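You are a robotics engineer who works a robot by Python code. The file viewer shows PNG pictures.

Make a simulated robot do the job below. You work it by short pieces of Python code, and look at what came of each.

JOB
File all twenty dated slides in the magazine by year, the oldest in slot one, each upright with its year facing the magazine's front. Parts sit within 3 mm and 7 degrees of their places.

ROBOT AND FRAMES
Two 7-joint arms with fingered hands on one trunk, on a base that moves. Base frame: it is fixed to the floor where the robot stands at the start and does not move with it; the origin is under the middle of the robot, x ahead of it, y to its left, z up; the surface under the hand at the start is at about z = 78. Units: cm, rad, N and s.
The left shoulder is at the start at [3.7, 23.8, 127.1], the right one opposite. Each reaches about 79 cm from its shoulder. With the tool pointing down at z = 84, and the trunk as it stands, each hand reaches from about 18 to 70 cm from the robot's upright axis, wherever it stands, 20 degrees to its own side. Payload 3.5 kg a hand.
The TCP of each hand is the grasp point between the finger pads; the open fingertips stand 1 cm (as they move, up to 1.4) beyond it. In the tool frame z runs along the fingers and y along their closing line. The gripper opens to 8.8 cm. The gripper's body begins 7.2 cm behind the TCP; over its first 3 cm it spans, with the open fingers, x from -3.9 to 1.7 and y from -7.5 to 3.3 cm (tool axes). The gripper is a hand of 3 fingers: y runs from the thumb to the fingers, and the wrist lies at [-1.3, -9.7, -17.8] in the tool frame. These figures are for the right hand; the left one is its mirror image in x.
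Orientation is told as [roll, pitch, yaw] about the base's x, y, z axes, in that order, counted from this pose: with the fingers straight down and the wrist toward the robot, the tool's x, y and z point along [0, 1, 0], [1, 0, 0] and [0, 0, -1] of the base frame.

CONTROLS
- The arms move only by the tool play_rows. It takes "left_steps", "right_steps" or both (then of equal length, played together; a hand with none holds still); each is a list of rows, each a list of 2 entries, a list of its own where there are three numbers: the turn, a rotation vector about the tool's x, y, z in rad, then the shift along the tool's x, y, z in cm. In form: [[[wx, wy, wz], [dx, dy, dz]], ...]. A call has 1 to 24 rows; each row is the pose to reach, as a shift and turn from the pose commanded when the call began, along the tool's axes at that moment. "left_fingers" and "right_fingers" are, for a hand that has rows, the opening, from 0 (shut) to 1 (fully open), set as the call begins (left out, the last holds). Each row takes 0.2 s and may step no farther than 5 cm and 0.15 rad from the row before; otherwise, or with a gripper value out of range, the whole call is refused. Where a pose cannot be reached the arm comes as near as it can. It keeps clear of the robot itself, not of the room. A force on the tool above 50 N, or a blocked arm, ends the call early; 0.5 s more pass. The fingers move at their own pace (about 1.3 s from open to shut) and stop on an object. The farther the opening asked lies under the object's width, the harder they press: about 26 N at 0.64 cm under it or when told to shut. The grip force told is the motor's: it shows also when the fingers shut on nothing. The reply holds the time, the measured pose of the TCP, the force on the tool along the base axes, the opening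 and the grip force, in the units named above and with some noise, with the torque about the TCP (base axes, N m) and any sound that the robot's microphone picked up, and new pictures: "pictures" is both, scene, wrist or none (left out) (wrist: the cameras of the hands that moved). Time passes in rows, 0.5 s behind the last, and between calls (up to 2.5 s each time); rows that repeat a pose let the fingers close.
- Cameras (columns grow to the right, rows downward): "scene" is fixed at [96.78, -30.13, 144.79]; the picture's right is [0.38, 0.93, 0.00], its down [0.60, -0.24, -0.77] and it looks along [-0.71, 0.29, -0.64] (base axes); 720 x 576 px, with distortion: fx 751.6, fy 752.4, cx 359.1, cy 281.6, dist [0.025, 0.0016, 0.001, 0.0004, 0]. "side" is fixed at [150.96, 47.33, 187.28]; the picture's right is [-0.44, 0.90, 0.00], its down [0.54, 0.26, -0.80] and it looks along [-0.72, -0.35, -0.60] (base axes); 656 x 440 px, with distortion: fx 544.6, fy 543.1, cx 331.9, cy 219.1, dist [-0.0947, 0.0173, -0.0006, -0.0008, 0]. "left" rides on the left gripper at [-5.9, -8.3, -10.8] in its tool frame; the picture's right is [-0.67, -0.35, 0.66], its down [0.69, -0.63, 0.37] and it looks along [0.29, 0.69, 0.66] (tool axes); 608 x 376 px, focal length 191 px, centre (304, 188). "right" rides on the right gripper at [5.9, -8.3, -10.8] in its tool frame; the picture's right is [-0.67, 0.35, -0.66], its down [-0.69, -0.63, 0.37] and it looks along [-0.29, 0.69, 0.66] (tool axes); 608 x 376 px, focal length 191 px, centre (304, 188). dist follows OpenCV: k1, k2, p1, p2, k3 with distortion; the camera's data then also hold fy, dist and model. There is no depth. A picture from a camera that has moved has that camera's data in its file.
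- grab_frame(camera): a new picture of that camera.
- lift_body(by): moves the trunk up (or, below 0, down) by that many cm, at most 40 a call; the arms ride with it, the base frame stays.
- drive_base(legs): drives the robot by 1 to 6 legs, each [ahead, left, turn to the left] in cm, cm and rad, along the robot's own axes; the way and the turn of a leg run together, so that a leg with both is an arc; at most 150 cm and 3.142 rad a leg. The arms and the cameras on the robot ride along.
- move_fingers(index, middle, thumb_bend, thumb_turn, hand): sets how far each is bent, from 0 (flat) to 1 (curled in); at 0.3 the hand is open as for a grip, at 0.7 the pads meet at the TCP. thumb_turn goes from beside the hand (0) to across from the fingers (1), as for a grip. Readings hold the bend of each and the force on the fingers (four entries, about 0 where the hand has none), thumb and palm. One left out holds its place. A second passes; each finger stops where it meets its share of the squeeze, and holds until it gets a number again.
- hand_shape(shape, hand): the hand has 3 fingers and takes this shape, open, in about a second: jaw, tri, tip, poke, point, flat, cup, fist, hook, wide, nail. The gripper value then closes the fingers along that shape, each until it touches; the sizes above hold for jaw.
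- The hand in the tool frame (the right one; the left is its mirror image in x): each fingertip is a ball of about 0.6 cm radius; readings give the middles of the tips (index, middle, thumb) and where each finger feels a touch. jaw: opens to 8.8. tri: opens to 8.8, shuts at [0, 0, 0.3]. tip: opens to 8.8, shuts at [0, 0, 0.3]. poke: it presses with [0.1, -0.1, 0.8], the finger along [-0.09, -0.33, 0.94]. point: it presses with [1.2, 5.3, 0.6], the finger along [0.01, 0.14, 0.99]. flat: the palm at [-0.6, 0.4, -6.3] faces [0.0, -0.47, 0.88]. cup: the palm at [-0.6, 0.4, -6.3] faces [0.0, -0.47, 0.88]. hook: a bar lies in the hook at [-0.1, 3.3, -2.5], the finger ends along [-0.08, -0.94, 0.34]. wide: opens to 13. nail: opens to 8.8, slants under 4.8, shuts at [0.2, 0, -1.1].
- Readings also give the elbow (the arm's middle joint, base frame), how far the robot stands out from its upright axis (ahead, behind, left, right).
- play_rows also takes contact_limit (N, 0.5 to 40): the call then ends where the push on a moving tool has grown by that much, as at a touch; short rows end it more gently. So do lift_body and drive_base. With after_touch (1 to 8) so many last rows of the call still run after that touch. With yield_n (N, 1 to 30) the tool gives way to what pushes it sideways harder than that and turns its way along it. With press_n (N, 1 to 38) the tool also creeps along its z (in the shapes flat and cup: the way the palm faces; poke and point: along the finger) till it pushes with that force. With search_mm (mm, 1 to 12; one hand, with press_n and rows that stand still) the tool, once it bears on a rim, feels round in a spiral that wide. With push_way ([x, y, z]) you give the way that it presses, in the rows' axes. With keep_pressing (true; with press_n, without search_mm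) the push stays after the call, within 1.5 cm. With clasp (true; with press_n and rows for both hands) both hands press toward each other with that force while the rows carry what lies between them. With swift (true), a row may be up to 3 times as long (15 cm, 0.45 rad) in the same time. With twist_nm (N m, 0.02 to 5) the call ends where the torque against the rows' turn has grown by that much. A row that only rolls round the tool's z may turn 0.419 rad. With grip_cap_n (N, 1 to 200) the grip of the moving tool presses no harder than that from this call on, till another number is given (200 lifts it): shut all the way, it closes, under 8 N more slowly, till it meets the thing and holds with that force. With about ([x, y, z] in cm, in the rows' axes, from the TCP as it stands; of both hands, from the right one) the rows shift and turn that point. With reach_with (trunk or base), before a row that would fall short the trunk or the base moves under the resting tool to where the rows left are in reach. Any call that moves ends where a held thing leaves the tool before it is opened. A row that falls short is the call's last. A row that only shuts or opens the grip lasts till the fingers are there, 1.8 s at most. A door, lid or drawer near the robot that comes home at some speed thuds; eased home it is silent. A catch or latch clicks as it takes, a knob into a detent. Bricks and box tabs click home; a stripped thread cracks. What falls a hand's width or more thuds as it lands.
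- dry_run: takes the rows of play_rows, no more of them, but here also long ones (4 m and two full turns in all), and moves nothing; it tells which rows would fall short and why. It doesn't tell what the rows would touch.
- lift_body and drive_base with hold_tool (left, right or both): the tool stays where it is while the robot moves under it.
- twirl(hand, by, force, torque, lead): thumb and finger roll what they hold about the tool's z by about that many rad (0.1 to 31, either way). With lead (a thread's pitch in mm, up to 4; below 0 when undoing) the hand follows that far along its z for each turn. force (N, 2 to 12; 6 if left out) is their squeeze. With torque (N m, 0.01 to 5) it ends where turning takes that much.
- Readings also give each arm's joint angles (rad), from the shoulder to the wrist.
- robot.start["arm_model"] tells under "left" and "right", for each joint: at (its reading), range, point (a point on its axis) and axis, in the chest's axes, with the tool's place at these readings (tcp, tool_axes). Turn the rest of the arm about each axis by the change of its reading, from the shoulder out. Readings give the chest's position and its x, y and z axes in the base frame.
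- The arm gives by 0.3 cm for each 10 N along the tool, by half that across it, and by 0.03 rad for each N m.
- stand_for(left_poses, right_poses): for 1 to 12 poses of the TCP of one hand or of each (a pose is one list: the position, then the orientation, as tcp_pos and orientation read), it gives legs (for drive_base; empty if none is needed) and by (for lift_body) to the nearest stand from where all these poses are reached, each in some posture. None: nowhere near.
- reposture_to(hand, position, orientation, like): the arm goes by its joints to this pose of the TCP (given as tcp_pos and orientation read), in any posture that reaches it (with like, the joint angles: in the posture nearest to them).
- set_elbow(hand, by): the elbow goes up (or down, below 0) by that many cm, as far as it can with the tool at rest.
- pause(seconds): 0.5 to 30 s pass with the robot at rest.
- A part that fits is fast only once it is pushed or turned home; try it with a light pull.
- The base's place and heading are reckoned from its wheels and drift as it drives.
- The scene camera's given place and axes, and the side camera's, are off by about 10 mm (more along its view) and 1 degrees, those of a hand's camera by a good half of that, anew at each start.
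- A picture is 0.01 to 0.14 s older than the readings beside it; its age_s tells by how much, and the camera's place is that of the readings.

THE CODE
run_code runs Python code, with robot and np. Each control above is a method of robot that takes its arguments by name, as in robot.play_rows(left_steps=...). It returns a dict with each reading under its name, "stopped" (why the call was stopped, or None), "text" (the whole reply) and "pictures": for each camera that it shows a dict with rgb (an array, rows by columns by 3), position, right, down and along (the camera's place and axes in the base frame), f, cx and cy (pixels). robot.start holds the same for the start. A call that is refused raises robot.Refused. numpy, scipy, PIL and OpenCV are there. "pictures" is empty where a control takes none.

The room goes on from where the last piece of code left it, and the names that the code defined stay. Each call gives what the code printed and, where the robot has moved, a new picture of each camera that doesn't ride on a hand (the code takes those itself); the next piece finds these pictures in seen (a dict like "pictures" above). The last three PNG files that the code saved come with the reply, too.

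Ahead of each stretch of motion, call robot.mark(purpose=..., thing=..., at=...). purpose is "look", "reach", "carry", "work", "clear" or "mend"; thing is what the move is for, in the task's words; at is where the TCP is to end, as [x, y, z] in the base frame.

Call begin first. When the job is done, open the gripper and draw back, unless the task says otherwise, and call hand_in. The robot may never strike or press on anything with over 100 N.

Request:
begin()

```text
The code runs in /workdir/runs/start0.
t: 0.0
left_tcp_pos: [48.07, 9.55, 108.18]
left_orientation: [0.0, 0.001, 0.0]
left_contact_force: [0.4, 0.2, -0.3]
left_ft_torque: [-0.03, 0.03, -0.02]
left_gripper_width: 8.75
left_gripper_force: 0.1
left_shape: jaw
left_bend: [0.3, 0.3, 0.3, 0.97]
left_finger forces: [0.1, 0.0, 0.0, 0.0, 0.1, 0.0]
left_fingertips: [[-0.6, 4.92, 0.24], [0.87, 4.97, 0.37], [0.01, -5.01, 0.03]]
left_joint angles: [0.913, 0.548, -0.639, 1.991, 1.372, -2.307, 1.855]
left_elbow: [28.07, 34.35, 112.45]
right_tcp_pos: [34.43, -27.48, 101.97]
right_orientation: [0.001, 0.004, 0.001]
right_contact_force: [0.7, -0.4, -0.8]
right_ft_torque: [0.01, -0.03, 0.01]
right_gripper_width: 8.77
right_gripper_force: 0.1
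right_shape: jaw
right_bend: [0.3, 0.3, 0.3, 0.97]
right_finger forces: [0.1, 0.0, 0.1, 0.0, 0.1, 0.0]
right_fingertips: [[0.46, 4.93, 0.2], [-0.9, 5.02, 0.31], [-0.06, -5.05, 0.14]]
right_joint angles: [0.065, 0.623, 0.002, 2.513, 1.281, -2.213, 1.3]
right_elbow: [6.19, -41.46, 102.02]
trunk travel left (down, up): [-34.0, 11.5]
robot x, y, heading: [0.08, 0.18, 0.001]
stands out: [54.4, 23.0, 41.1, 48.9]
chest position: [-1.53, 0.03, 126.56]
chest axes: [[0.9993, 0.0, -0.0383], [0.0, 1.0, 0.0006], [0.0383, -0.0006, 0.9993]]
at 0 s; pictures: scene, side
```

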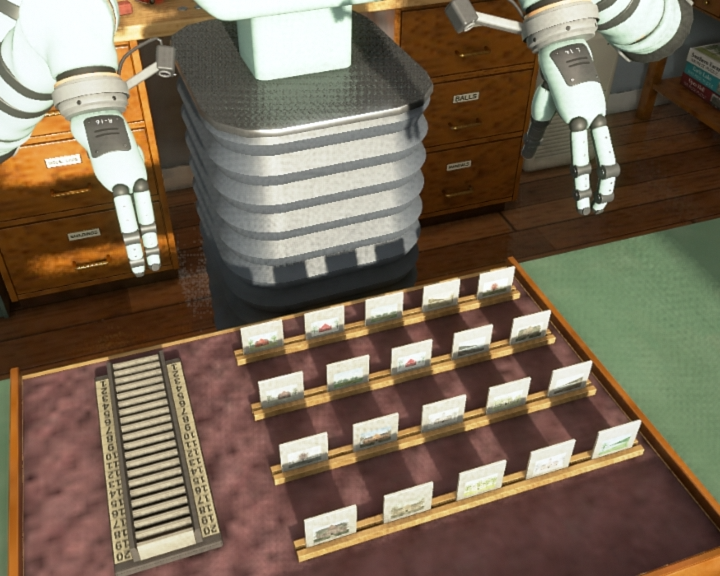

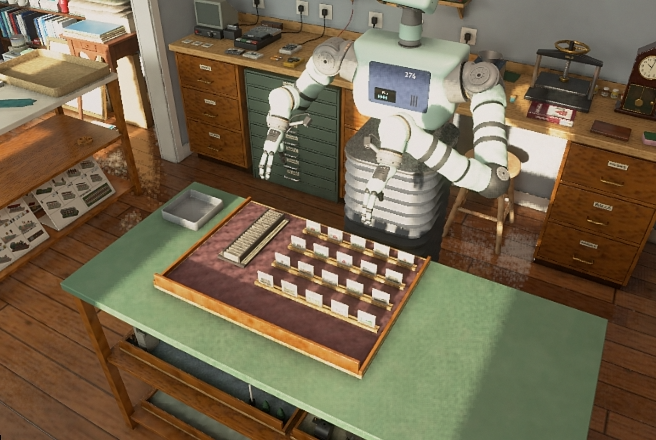

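```python
from PIL import Image
import cv2, json
print(robot.start.keys())
print(robot.start['text'][-600:])
print(robot.start['arm_model'])
P={}
for c in ['scene','side','left','right']:
    r=robot.grab_frame(camera=c)
    p=r['pictures'][c]; P[c]=p
    print(c,{k:v for k,v in p.items() if k!='rgb'})
def save(a,name,s=1,box=None):
    if box: a=a[box[1]:box[3],box[0]:box[2]]
    if s!=1: a=cv2.resize(a,None,fx=s,fy=s,interpolation=cv2.INTER_CUBIC)
    Image.fromarray(a).save(name)
save(P['scene']['rgb'],'a.png',3,(210,240,680,576))
save(P['left']['rgb'],'b.png',2)
save(P['right']['rgb'],'c.png',2)
```

```text
dict_keys(['stopped', 'text', 't', 'left_tcp_pos', 'left_orientation', 'left_contact_force', 'left_ft_torque', 'left_gripper_width', 'left_gripper_force', 'left_shape', 'left_bend', 'left_finger forces', 'left_fingertips', 'left_joint angles', 'left_elbow', 'right_tcp_pos', 'right_orientation', 'right_contact_force', 'right_ft_torque', 'right_gripper_width', 'right_gripper_force', 'right_shape', 'right_bend', 'right_finger forces', 'right_fingertips', 'right_joint angles', 'right_elbow', 'trunk travel left (down, up)', 'robot x, y, heading', 'stands out', 'chest position', 'chest axes', 'pictures', 'arm_model'])
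.01, -0.03, 0.01]
right_gripper_width: 8.77
right_gripper_force: 0.1
right_shape: jaw
right_bend: [0.3, 0.3, 0.3, 0.97]
right_finger forces: [0.1, 0.0, 0.1, 0.0, 0.1, 0.0]
right_fingertips: [[0.46, 4.93, 0.2], [-0.9, 5.02, 0.31], [-0.06, -5.05, 0.14]]
right_joint angles: [0.065, 0.623, 0.002, 2.513, 1.281, -2.213, 1.3]
right_elbow: [6.19, -41.46, 102.02]
trunk travel left (down, up): [-34.0, 11.5]
robot x, y, heading: [0.08, 0.18, 0.001]
stands out: [54.4, 23.0, 41.1, 48.9]
chest position: [-1.53, 0.03, 126.56]
chest axes: [[0.9993, 0.0, -0.0383], [0.0, 1.0, 0.0006], [0.0383, -0.0006, 0.9993]]
{'left': {'at': [0.91351, 0.54716, -0.63931, 1.99142, 1.37131, -2.30733, 1.85511], 'range': [[-1.15192, 2.96706], [-0.40143, 2.56563], [-2.56563, 2.56563], [0.03491, 2.51327], [-2.86234, 2.86234], [-2.86234, 2.86234], [-3.00197, 3.00197]], 'point': [[3.77, 17.37, 0.1], [5.35, 23.88, 0.84], [12.29, 27.57, -3.61], [30.24, 34.12, -12.97], [35.16, 26.87, -9.07], [39.8, 10.96, 1.09], [43.28, 10.96, -3.17]], 'axis': [[0.0005, -0.9555, -0.295], [0.6096, -0.2335, 0.7575], [-0.7685, -0.4085, 0.4925], [-0.2077, -0.5687, -0.7959], [-0.2387, 0.8185, -0.5226], [-0.9602, 0.2427, -0.1384], [-0.6325, 0.0004, 0.7746]], 'slides': [False, False, False, False, False, False, False], 'tcp': [50.18, 9.68, -16.3], 'tool_axes': [[-0.0001, 1.0, -0.0006], [0.9993, 0.0001, 0.0389], [0.0389, -0.0006, -0.9992]]}, 'right': {'at': [0.0644, 0.62361, 0.00105, 2.51327, 1.28194, -2.2129, 1.29975], 'range': [[-1.15192, 2.96706], [-0.40143, 2.56563], [-2.56563, 2.56563], [0.03491, 2.51327], [-2.86234, 2.86234], [-2.86234, 2.86234], [-3.00197, 3.00197]], 'point': [[3.77, -17.23, 0.12], [3.9, -23.97, 0.13], [4.47, -29.24, -7.18], [8.66, -41.5, -24.06], [16.01, -38.03, -18.95], [26.42, -28.64, -5.49], [29.89, -28.64, -9.76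]], 'axis': [[-0.0005, -0.9552, 0.2961], [-0.9978, -0.0191, -0.0633], [0.0625, -0.5838, -0.8095], [-0.0226, -0.8117, 0.5837], [0.536, 0.483, 0.6924], [0.963, -0.2313, 0.1383], [0.6309, 0.0004, -0.7759]], 'slides': [False, False, False, False, False, False, False], 'tcp': [36.76, -27.36, -22.9], 'tool_axes': [[-0.0005, 1.0, 0.0002], [0.9993, 0.0005, 0.0369], [0.0369, 0.0002, -0.9993]]}}
scene {'position': array([ 96.78, -30.13, 144.79]), 'right': array([0.3782, 0.9257, 0.    ]), 'down': array([ 0.5955, -0.2433, -0.7656]), 'along': array([-0.7088,  0.2895, -0.6433]), 'f': 751.6, 'cx': 359.1, 'cy': 281.6, 'fy': 752.4, 'dist': array([0.025 , 0.0016, 0.001 , 0.0004, 0.    ]), 'model': 'radial', 'age_s': 0.032}
side {'position': array([150.96,  47.33, 187.28]), 'right': array([-0.4366,  0.8996,  0.    ]), 'down': array([ 0.5413,  0.2627, -0.7988]), 'along': array([-0.7186, -0.3488, -0.6016]), 'f': 544.6, 'cx': 331.9, 'cy': 219.1, 'fy': 543.1, 'dist': array([-0.0947,  0.0173, -0.0006, -0.0008,  0.    ]), 'model': 'radial', 'age_s': 0.093}
left {'position': array([ 39.79,   3.7 , 118.98]), 'right': array([-0.3493, -0.6685, -0.6566]), 'down': array([-0.6302,  0.6862, -0.3633]), 'along': array([ 0.6934,  0.2869, -0.661 ]), 'f': 190.7, 'cx': 304.0, 'cy': 188.0, 'age_s': 0.024}
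right {'position': array([ 26.09, -21.48, 112.84]), 'right': array([ 0.3504, -0.6712,  0.6533]), 'down': array([-0.6305, -0.6848, -0.3654]), 'along': array([ 0.6926, -0.2839, -0.6632]), 'f': 190.7, 'cx': 304.0, 'cy': 188.0, 'age_s': 0.035}
at 0 s; pictures: a.png, b.png, c.png
```

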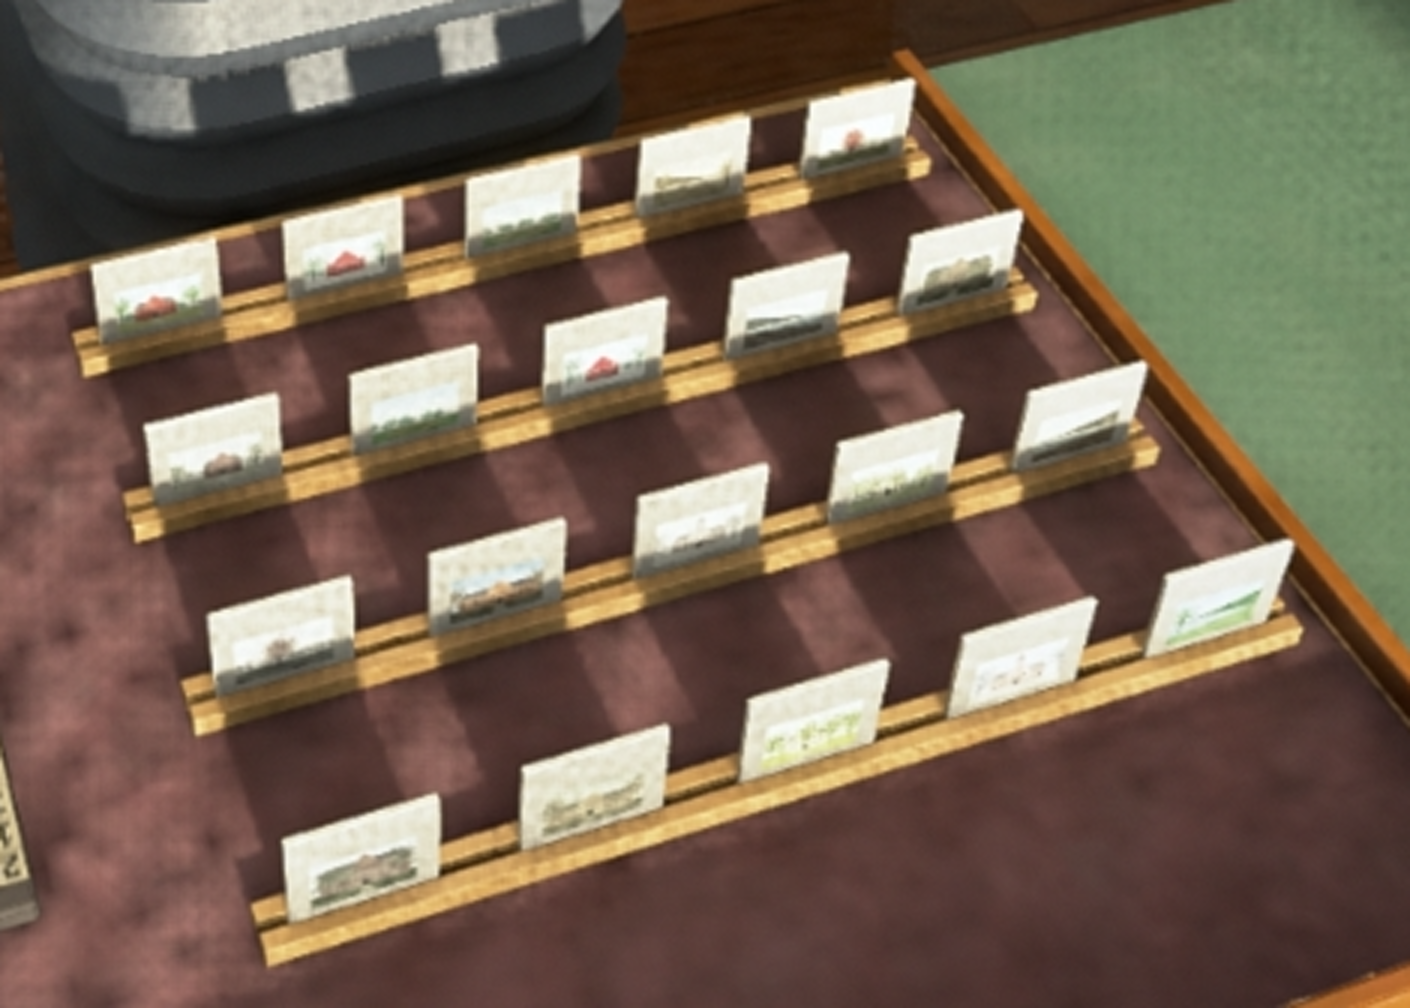

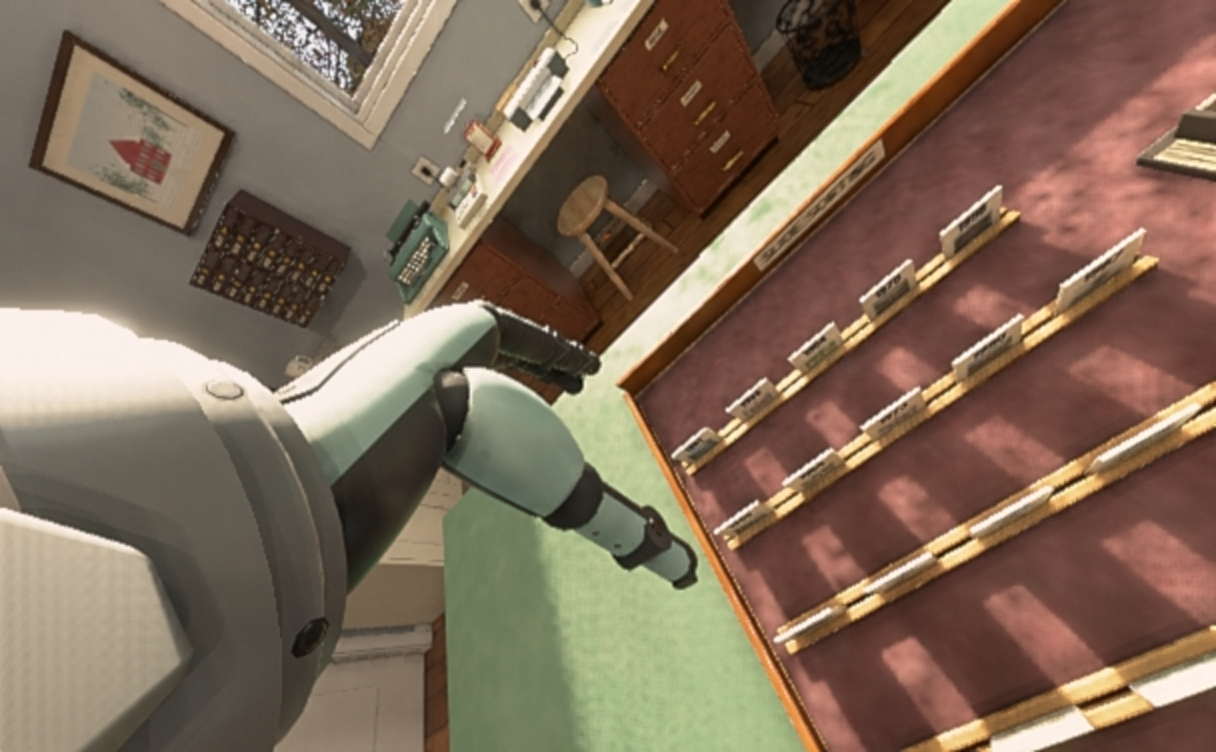

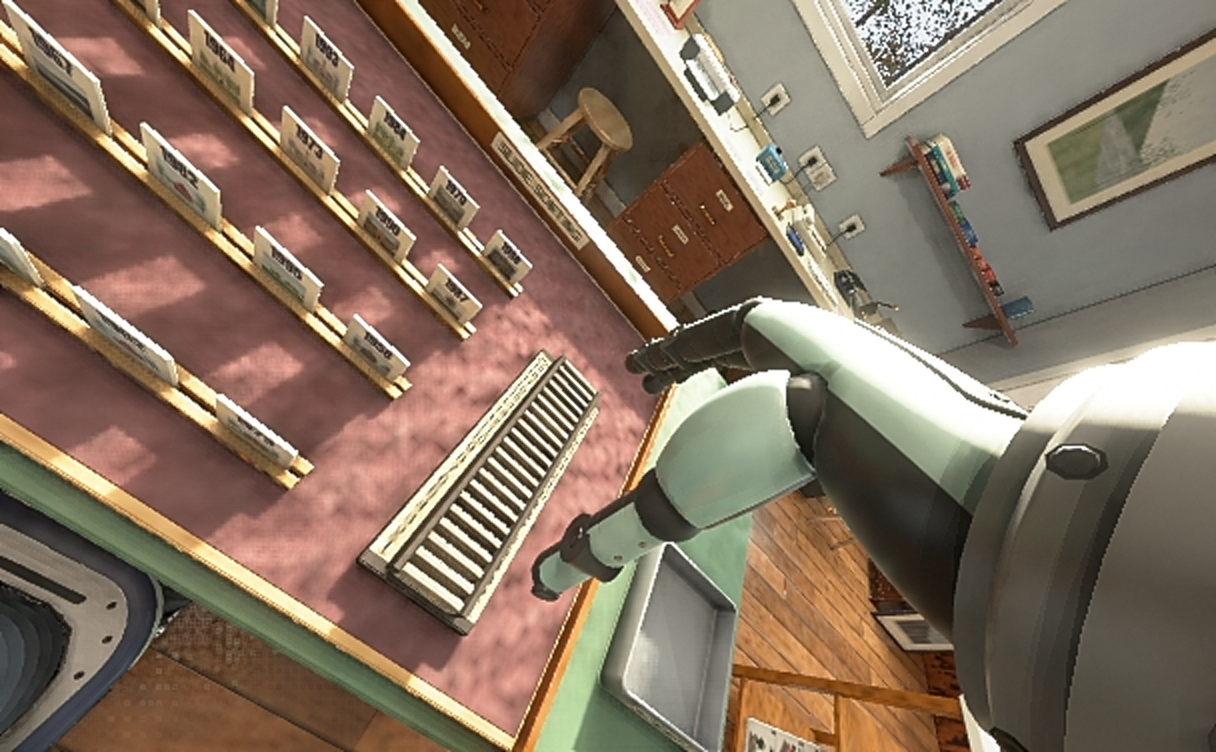

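```python
def avg(c,n=8):
    acc=[];ps=[]
    for i in range(n):
        p=robot.grab_frame(camera=c)['pictures'][c]; acc.append(p['rgb'].astype(np.float32)); ps.append(p)
    q=dict(ps[-1]); q['rgb']=np.clip(np.mean(acc,0),0,255).astype(np.uint8); q['f32']=np.mean(acc,0)
    for k in ['position','right','down','along']: q[k]=np.mean([p[k] for p in ps],0)
    return q
A0={c:avg(c) for c in ['scene','side','left','right']}
save(A0['scene']['rgb'],'a.png',5,(80,335,240,576))
save(A0['right']['rgb'],'b.png',5,(0,0,300,260))
save(A0['right']['rgb'],'c.png',7,(165,160,320,330))
print(robot.pause.__doc__)
```

```text
None
at 0 s; pictures: a.png, b.png, c.png
```

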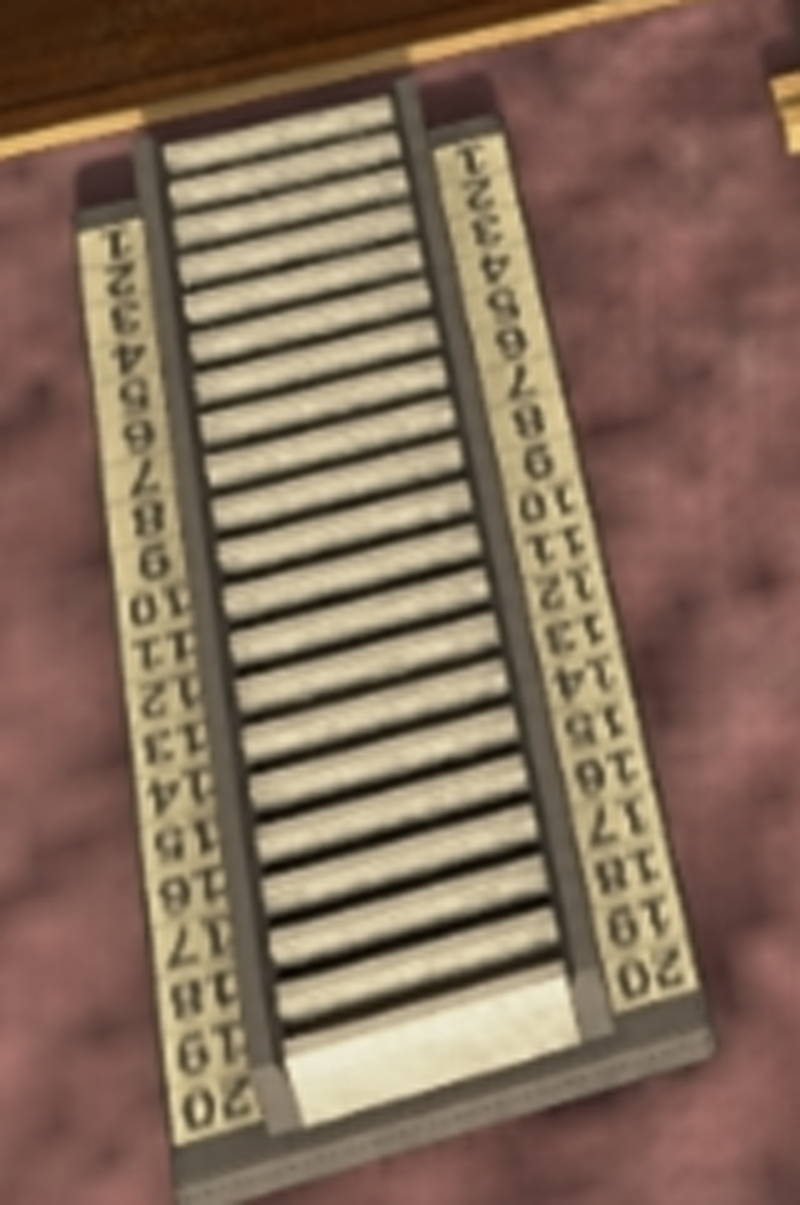

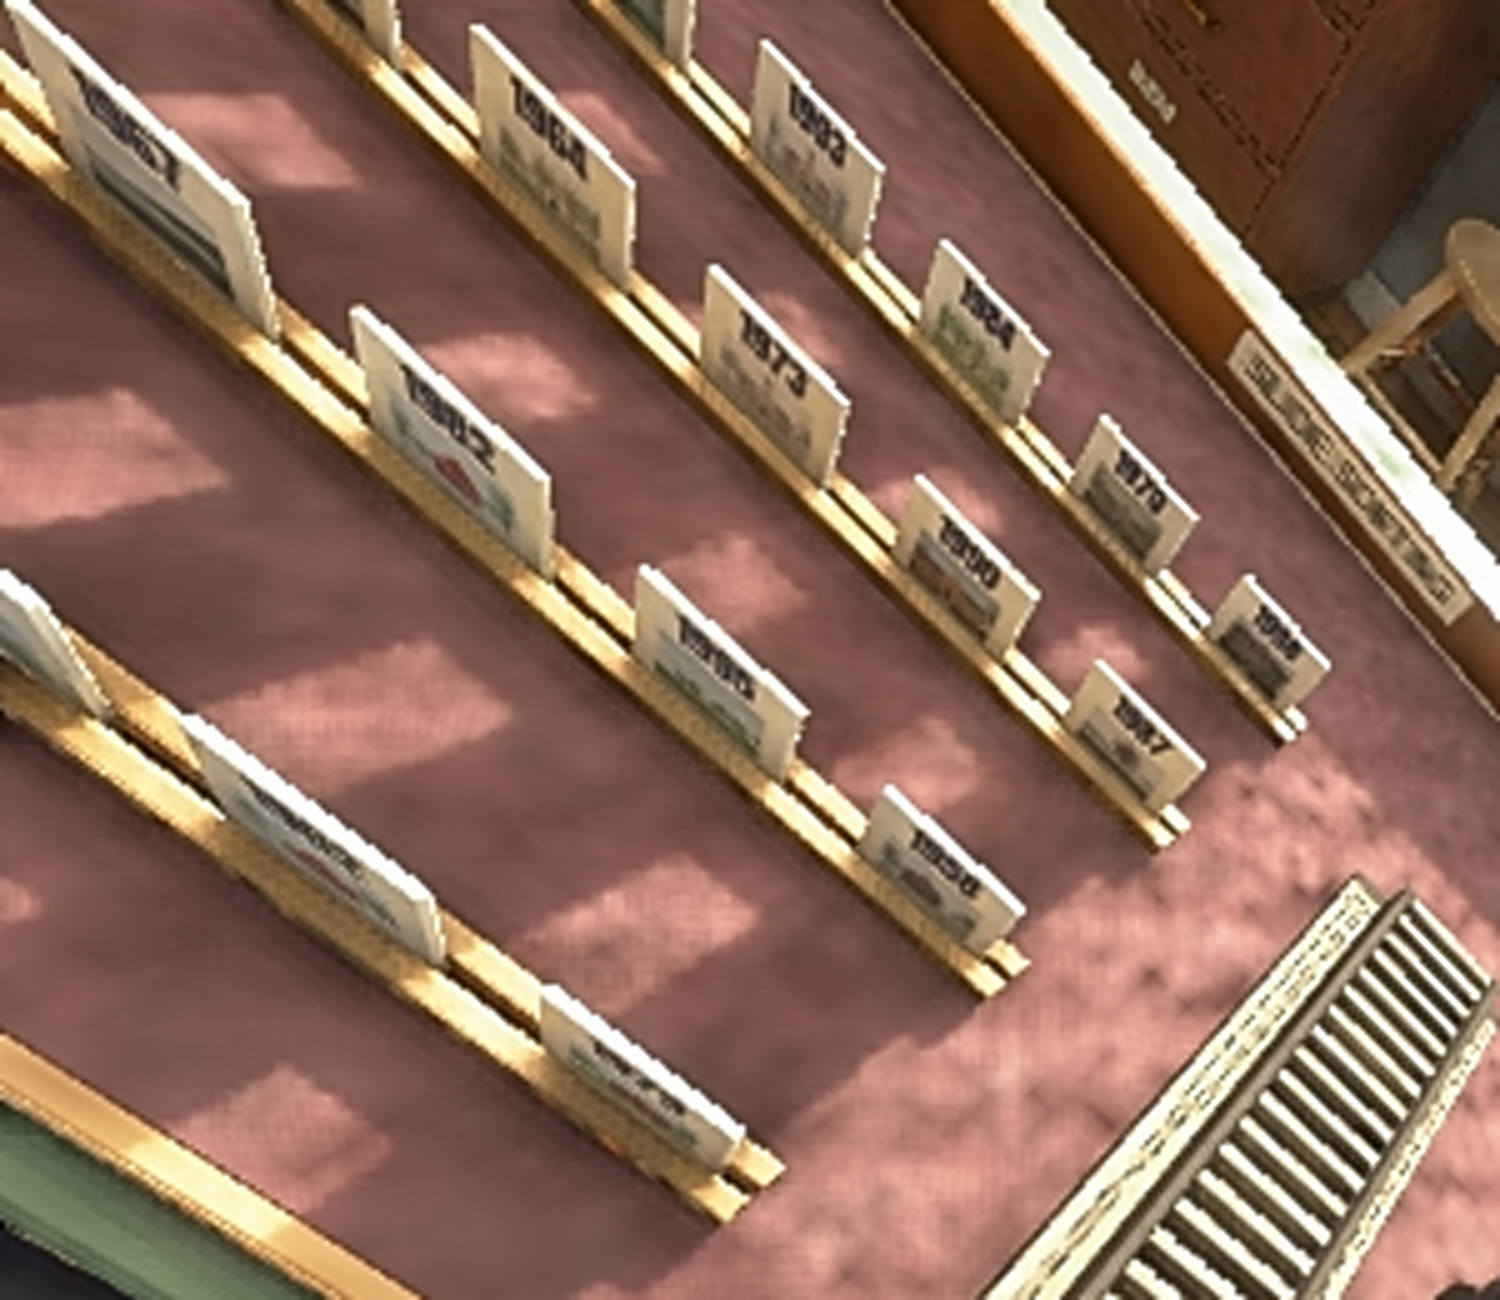

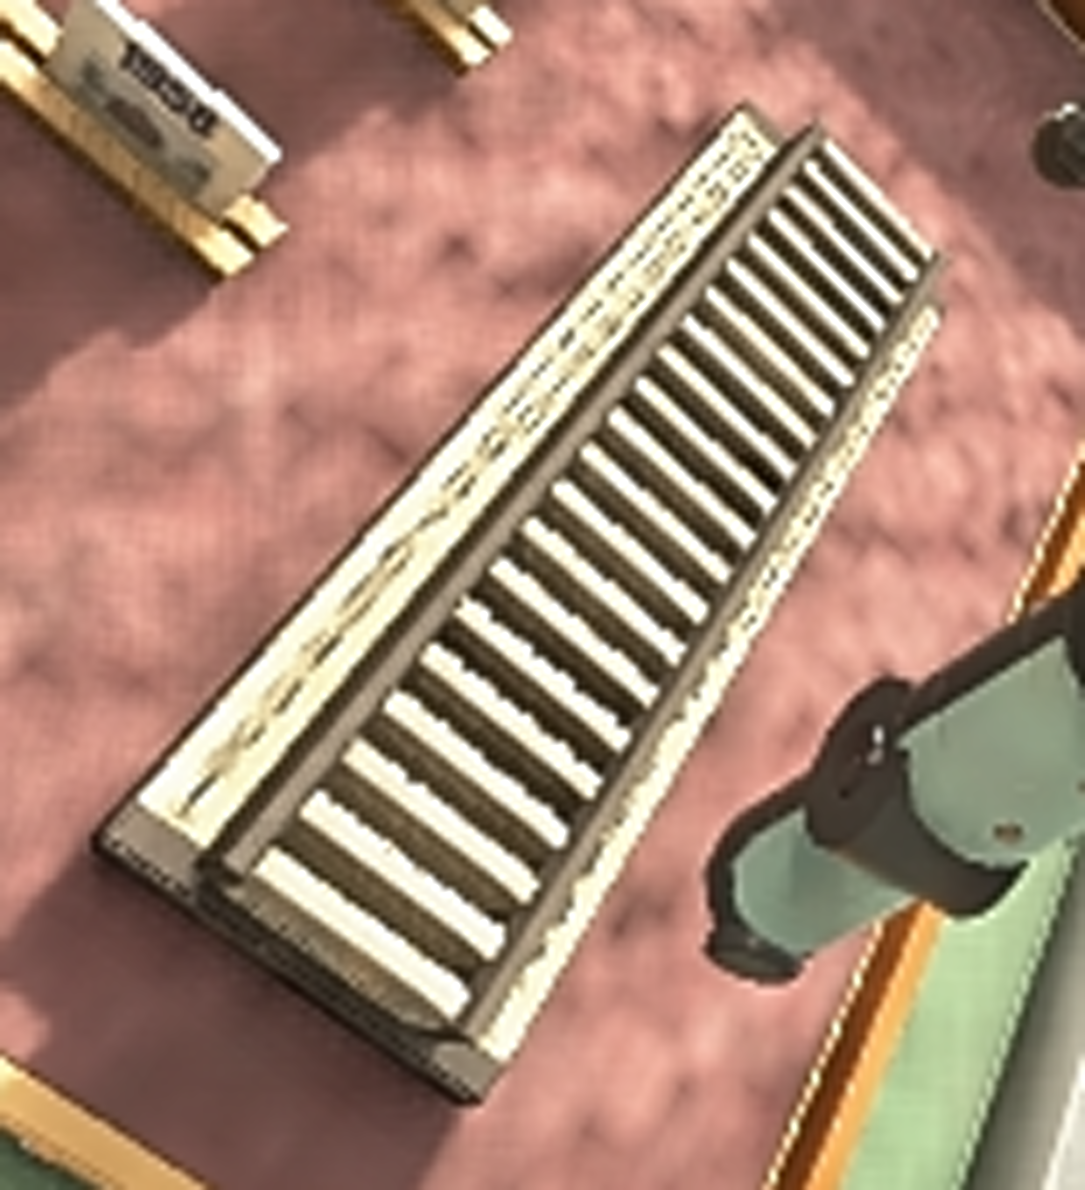

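```python
from scipy.spatial.transform import Rotation as Rot
from scipy.optimize import least_squares
def camR(p):
    R=np.array([p['right'],p['down'],p['along']],float)
    u,s,vt=np.linalg.svd(R); return u@vt
def proj(p,X):
    X=np.atleast_2d(np.asarray(X,float)); Y=(X-p['position'])@camR(p).T
    x=Y[:,0]/Y[:,2]; y=Y[:,1]/Y[:,2]
    if 'dist' in p:
        k1,k2,p1,p2,k3=p['dist']; r2=x*x+y*y; d=1+k1*r2+k2*r2*r2+k3*r2**3
        x,y=x*d+2*p1*x*y+p2*(r2+2*x*x), y*d+p1*(r2+2*y*y)+2*p2*x*y
    return np.c_[p['f']*x+p['cx'],p.get('fy',p['f'])*y+p['cy']]
def ray(p,uv):
    K=np.array([[p['f'],0,p['cx']],[0,p.get('fy',p['f']),p['cy']],[0,0,1.]])
    n=cv2.undistortPoints(np.array(uv,float).reshape(-1,1,2),K,np.array(p.get('dist',np.zeros(5)),float)).reshape(-1,2)
    d=np.c_[n,np.ones(len(n))]@camR(p); return d/np.linalg.norm(d,axis=1,keepdims=True)
def onz(p,uv,z):
    d=ray(p,uv); return p['position']+d*((z-p['position'][2])/d[:,2])[:,None]
def tri(obs):
    A=np.zeros((3,3));b=np.zeros(3)
    for p,uv in obs:
        d=ray(p,uv)[0]; M=np.eye(3)-np.outer(d,d); A+=M;b+=M@p['position']
    X=np.linalg.solve(A,b); return X,[np.round(proj(p,X)[0]-uv,1) for p,uv in obs]
np.set_printoptions(precision=2,suppress=True,linewidth=160)
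def z2p(u,v,s,x0,y0): return np.array([(u+.5)/s-.5+x0,(v+.5)/s-.5+y0])
S=A0['scene'];Rr=A0['right']
sc=lambda u,v:z2p(u,v,3,210,240); rr=lambda u,v:z2p(u,v,5,0,0)
for a,b in [((93,264),(744,1130)),((216,241),(548,986)),((145,424),(1023,912)),((277,394),(888,787)),((208,613),(1204,765)),((351,577),(1101,661)),((283,837),(1329,667)),((438,795),(1250,576)),((958,631),(884,168)),((1095,599),(764,40))]:
    print(tri([(S,sc(*a)),(Rr,rr(*b))]))
sm=lambda u,v:z2p(u,v,5,80,335); rm=lambda u,v:z2p(u,v,7,165,160)
print('mag')
for a,b in [((162,145),(468,1010)),((392,95),(265,850)),((283,1045),(930,255)),((565,968),(823,140)),((80,232),(510,1055)),((500,130),(140,797)),((697,990),(741,110)),((175,1145),(940,312))]:
    print(tri([(S,sm(*a)),(Rr,rm(*b))]))
save(A0['side']['rgb'],'a.png',5,(200,190,440,350))
save(A0['left']['rgb'],'b.png',5,(320,70,608,376))
save(A0['scene']['rgb'],'c.png',2)
```

```text
(array([ 32.47, -18.69,  84.15]), [array([ 1. , -0.3]), array([0.8, 0.7])])
(array([ 32.66, -13.7 ,  83.84]), [array([ 1.4, -0.7]), array([1.5, 1.2])])
(array([ 41.32, -19.11,  84.19]), [array([ 1.7, -0.6]), array([0.9, 1. ])])
(array([ 41.61, -14.15,  84.11]), [array([ 2., -1.]), array([1.3, 1.4])])
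(array([ 50.33, -19.44,  84.33]), [array([ 3. , -1.1]), array([1.1, 1.4])])
(array([ 50.59, -14.52,  84.2 ]), [array([ 2.7, -1.3]), array([1.2, 1.5])])
(array([ 59.19, -19.81,  84.35]), [array([ 3.9, -1.5]), array([1.1, 1.5])])
(array([ 59.56, -14.96,  84.32]), [array([ 3.2, -1.6]), array([1. , 1.4])])
(array([60.14,  3.35, 84.42]), [array([ 3.6, -3.7]), array([2. , 3.4])])
(array([60.48,  8.53, 84.12]), [array([ 3.6, -4.2]), array([2.5, 4.2])])
mag
(array([ 30.81, -33.52,  82.36]), [array([0.8, 0.1]), array([0.4, 0.5])])
(array([ 31.16, -28.32,  82.3 ]), [array([ 1.4, -0. ]), array([0.8, 0.8])])
(array([ 54.61, -34.46,  82.27]), [array([ 3.9, -0.2]), array([1.1, 1.1])])
(array([ 54.95, -29.35,  82.2 ]), [array([ 4.1, -0.6]), array([1.1, 1.2])])
(array([ 30.85, -35.71,  80.38]), [array([1.2, 0.2]), array([0.6, 0.7])])
(array([ 31.1 , -26.12,  80.23]), [array([ 1.3, -0.1]), array([0.8, 0.7])])
(array([ 55.09, -27.07,  80.31]), [array([ 4.4, -0.9]), array([1.2, 1.4])])
(array([ 54.72, -36.65,  80.49]), [array([ 5. , -0.1]), array([1.3, 1.3])])
at 0 s; pictures: a.png, b.png, c.png
```

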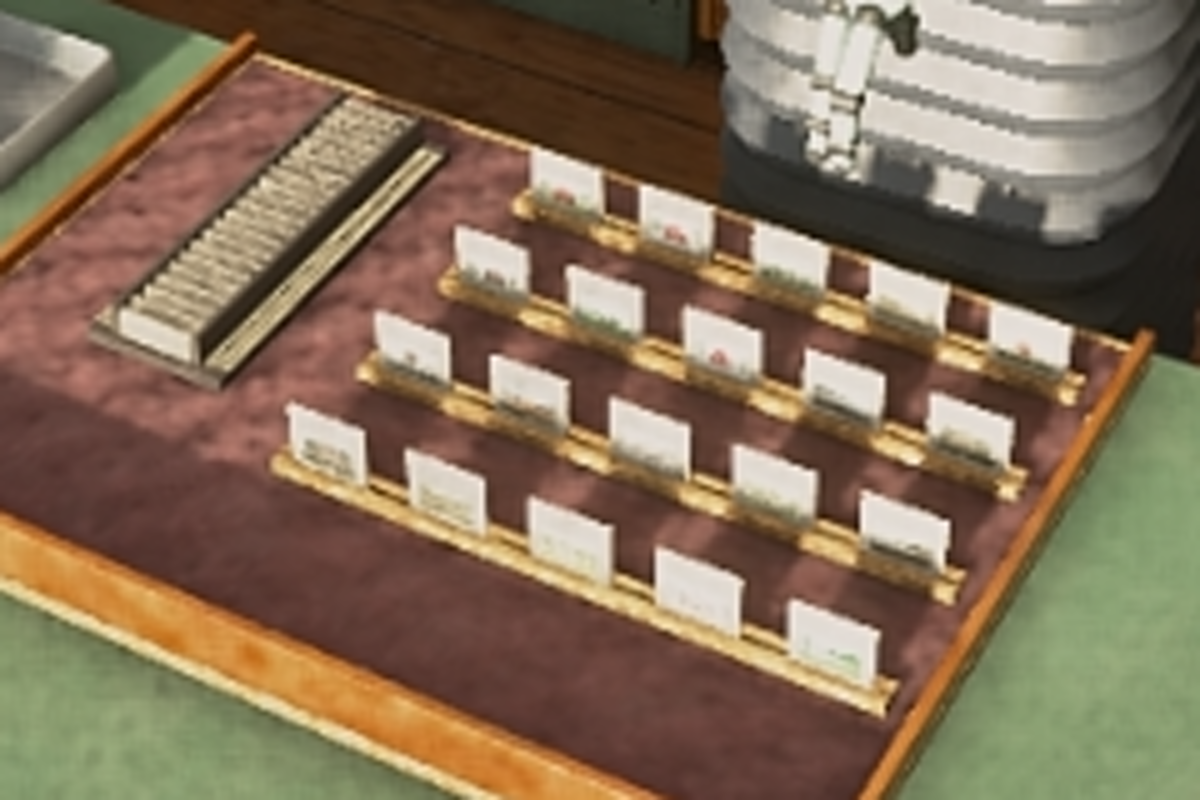

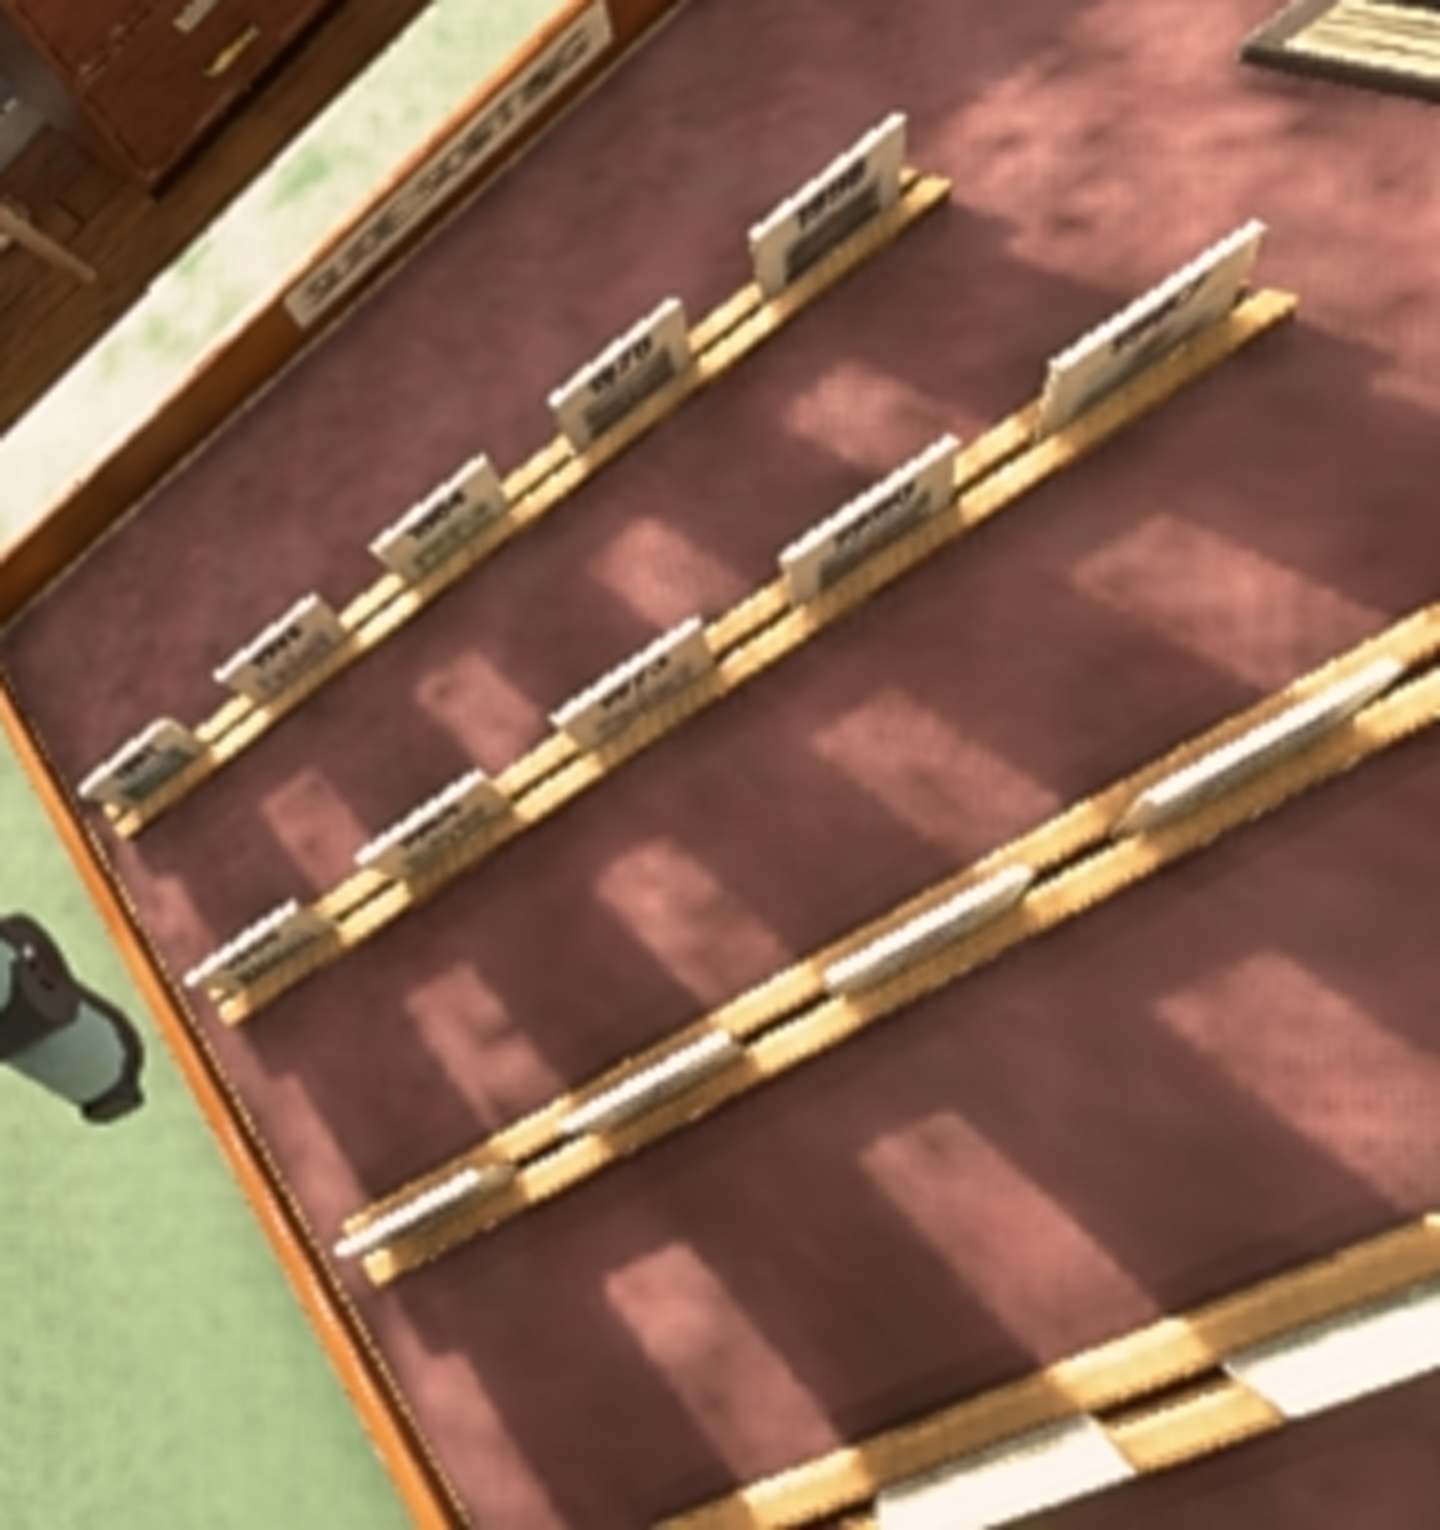

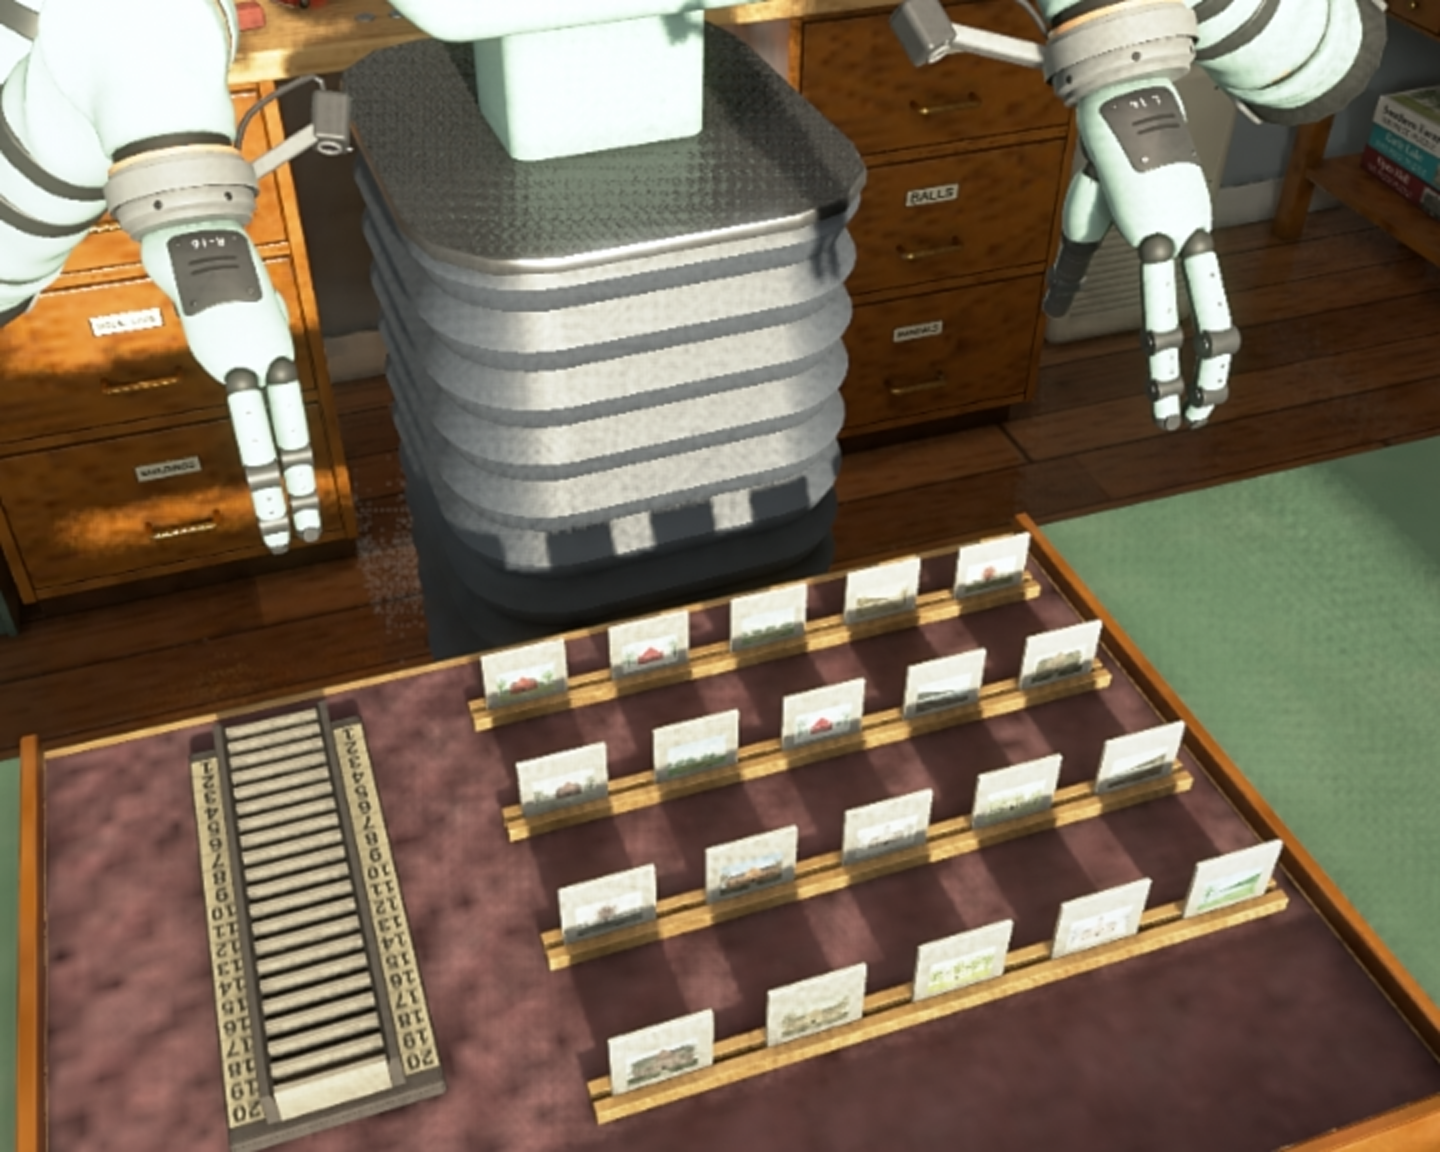

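```python
yaw=-0.04
poses=[[32.5,-16.2,83.5,0,0,yaw],[33.7,14.5,83.5,0,0,yaw],[59.4,-17.4,83.5,0,0,yaw],[60.7,13.6,83.5,0,0,yaw],[60.7,13.6,91,0,0,yaw],[33.7,14.5,91,0,0,yaw],[31.5,-31,85,0,0,yaw],[31.5,-31,91,0,0,yaw],[54.3,-32,85,0,0,yaw],[54.3,-32,91,0,0,yaw]]
r=robot.stand_for(right_poses=poses); print(r['text'])
D=A0['side']
print('stool',onz(D,[(497,162)],60),onz(D,[(445,226),(505,255)],0))
print('table',onz(D,[(194,184),(606,320),(62,285)],78))
print('tray',onz(S,[(20,378),(513,266)],80))
print('base',onz(Rr,[(80,292),(40,267),(0,250),(66,325)],25),onz(Rr,[(80,292),(40,267),(0,250),(66,325)],35))
print('table edge',onz(Rr,[(0,247),(180,362)],78))
save(A0['side']['rgb'],'a.png',2)
```

```text
legs: [[-7.5, 15.0, 0.0], [0.0, 0.0, 0.524]]
by: -10.0
stool [[-73.1   22.44  60.  ]] [[-94.76  -0.95   0.  ]
 [-84.26  35.29   0.  ]]
table [[ 23.22 -70.94  78.  ]
 [ 29.11  71.62  78.  ]
 [ 83.99 -73.11  78.  ]]
tray [[ 26.56 -43.86  80.  ]
 [ 30.3   19.84  80.  ]]
base [[ 22.7  -14.42  25.  ]
 [ 23.35  -3.    25.  ]
 [ 22.67   5.66  25.  ]
 [ 16.12 -18.36  25.  ]] [[ 23.09 -15.22  35.  ]
 [ 23.66  -5.1   35.  ]
 [ 23.06   2.57  35.  ]
 [ 17.25 -18.72  35.  ]]
table edge [[ 24.92 -10.47  78.  ]
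 [ 23.38 -33.06  78.  ]]
at 0 s; pictures: scene, side, a.png
```

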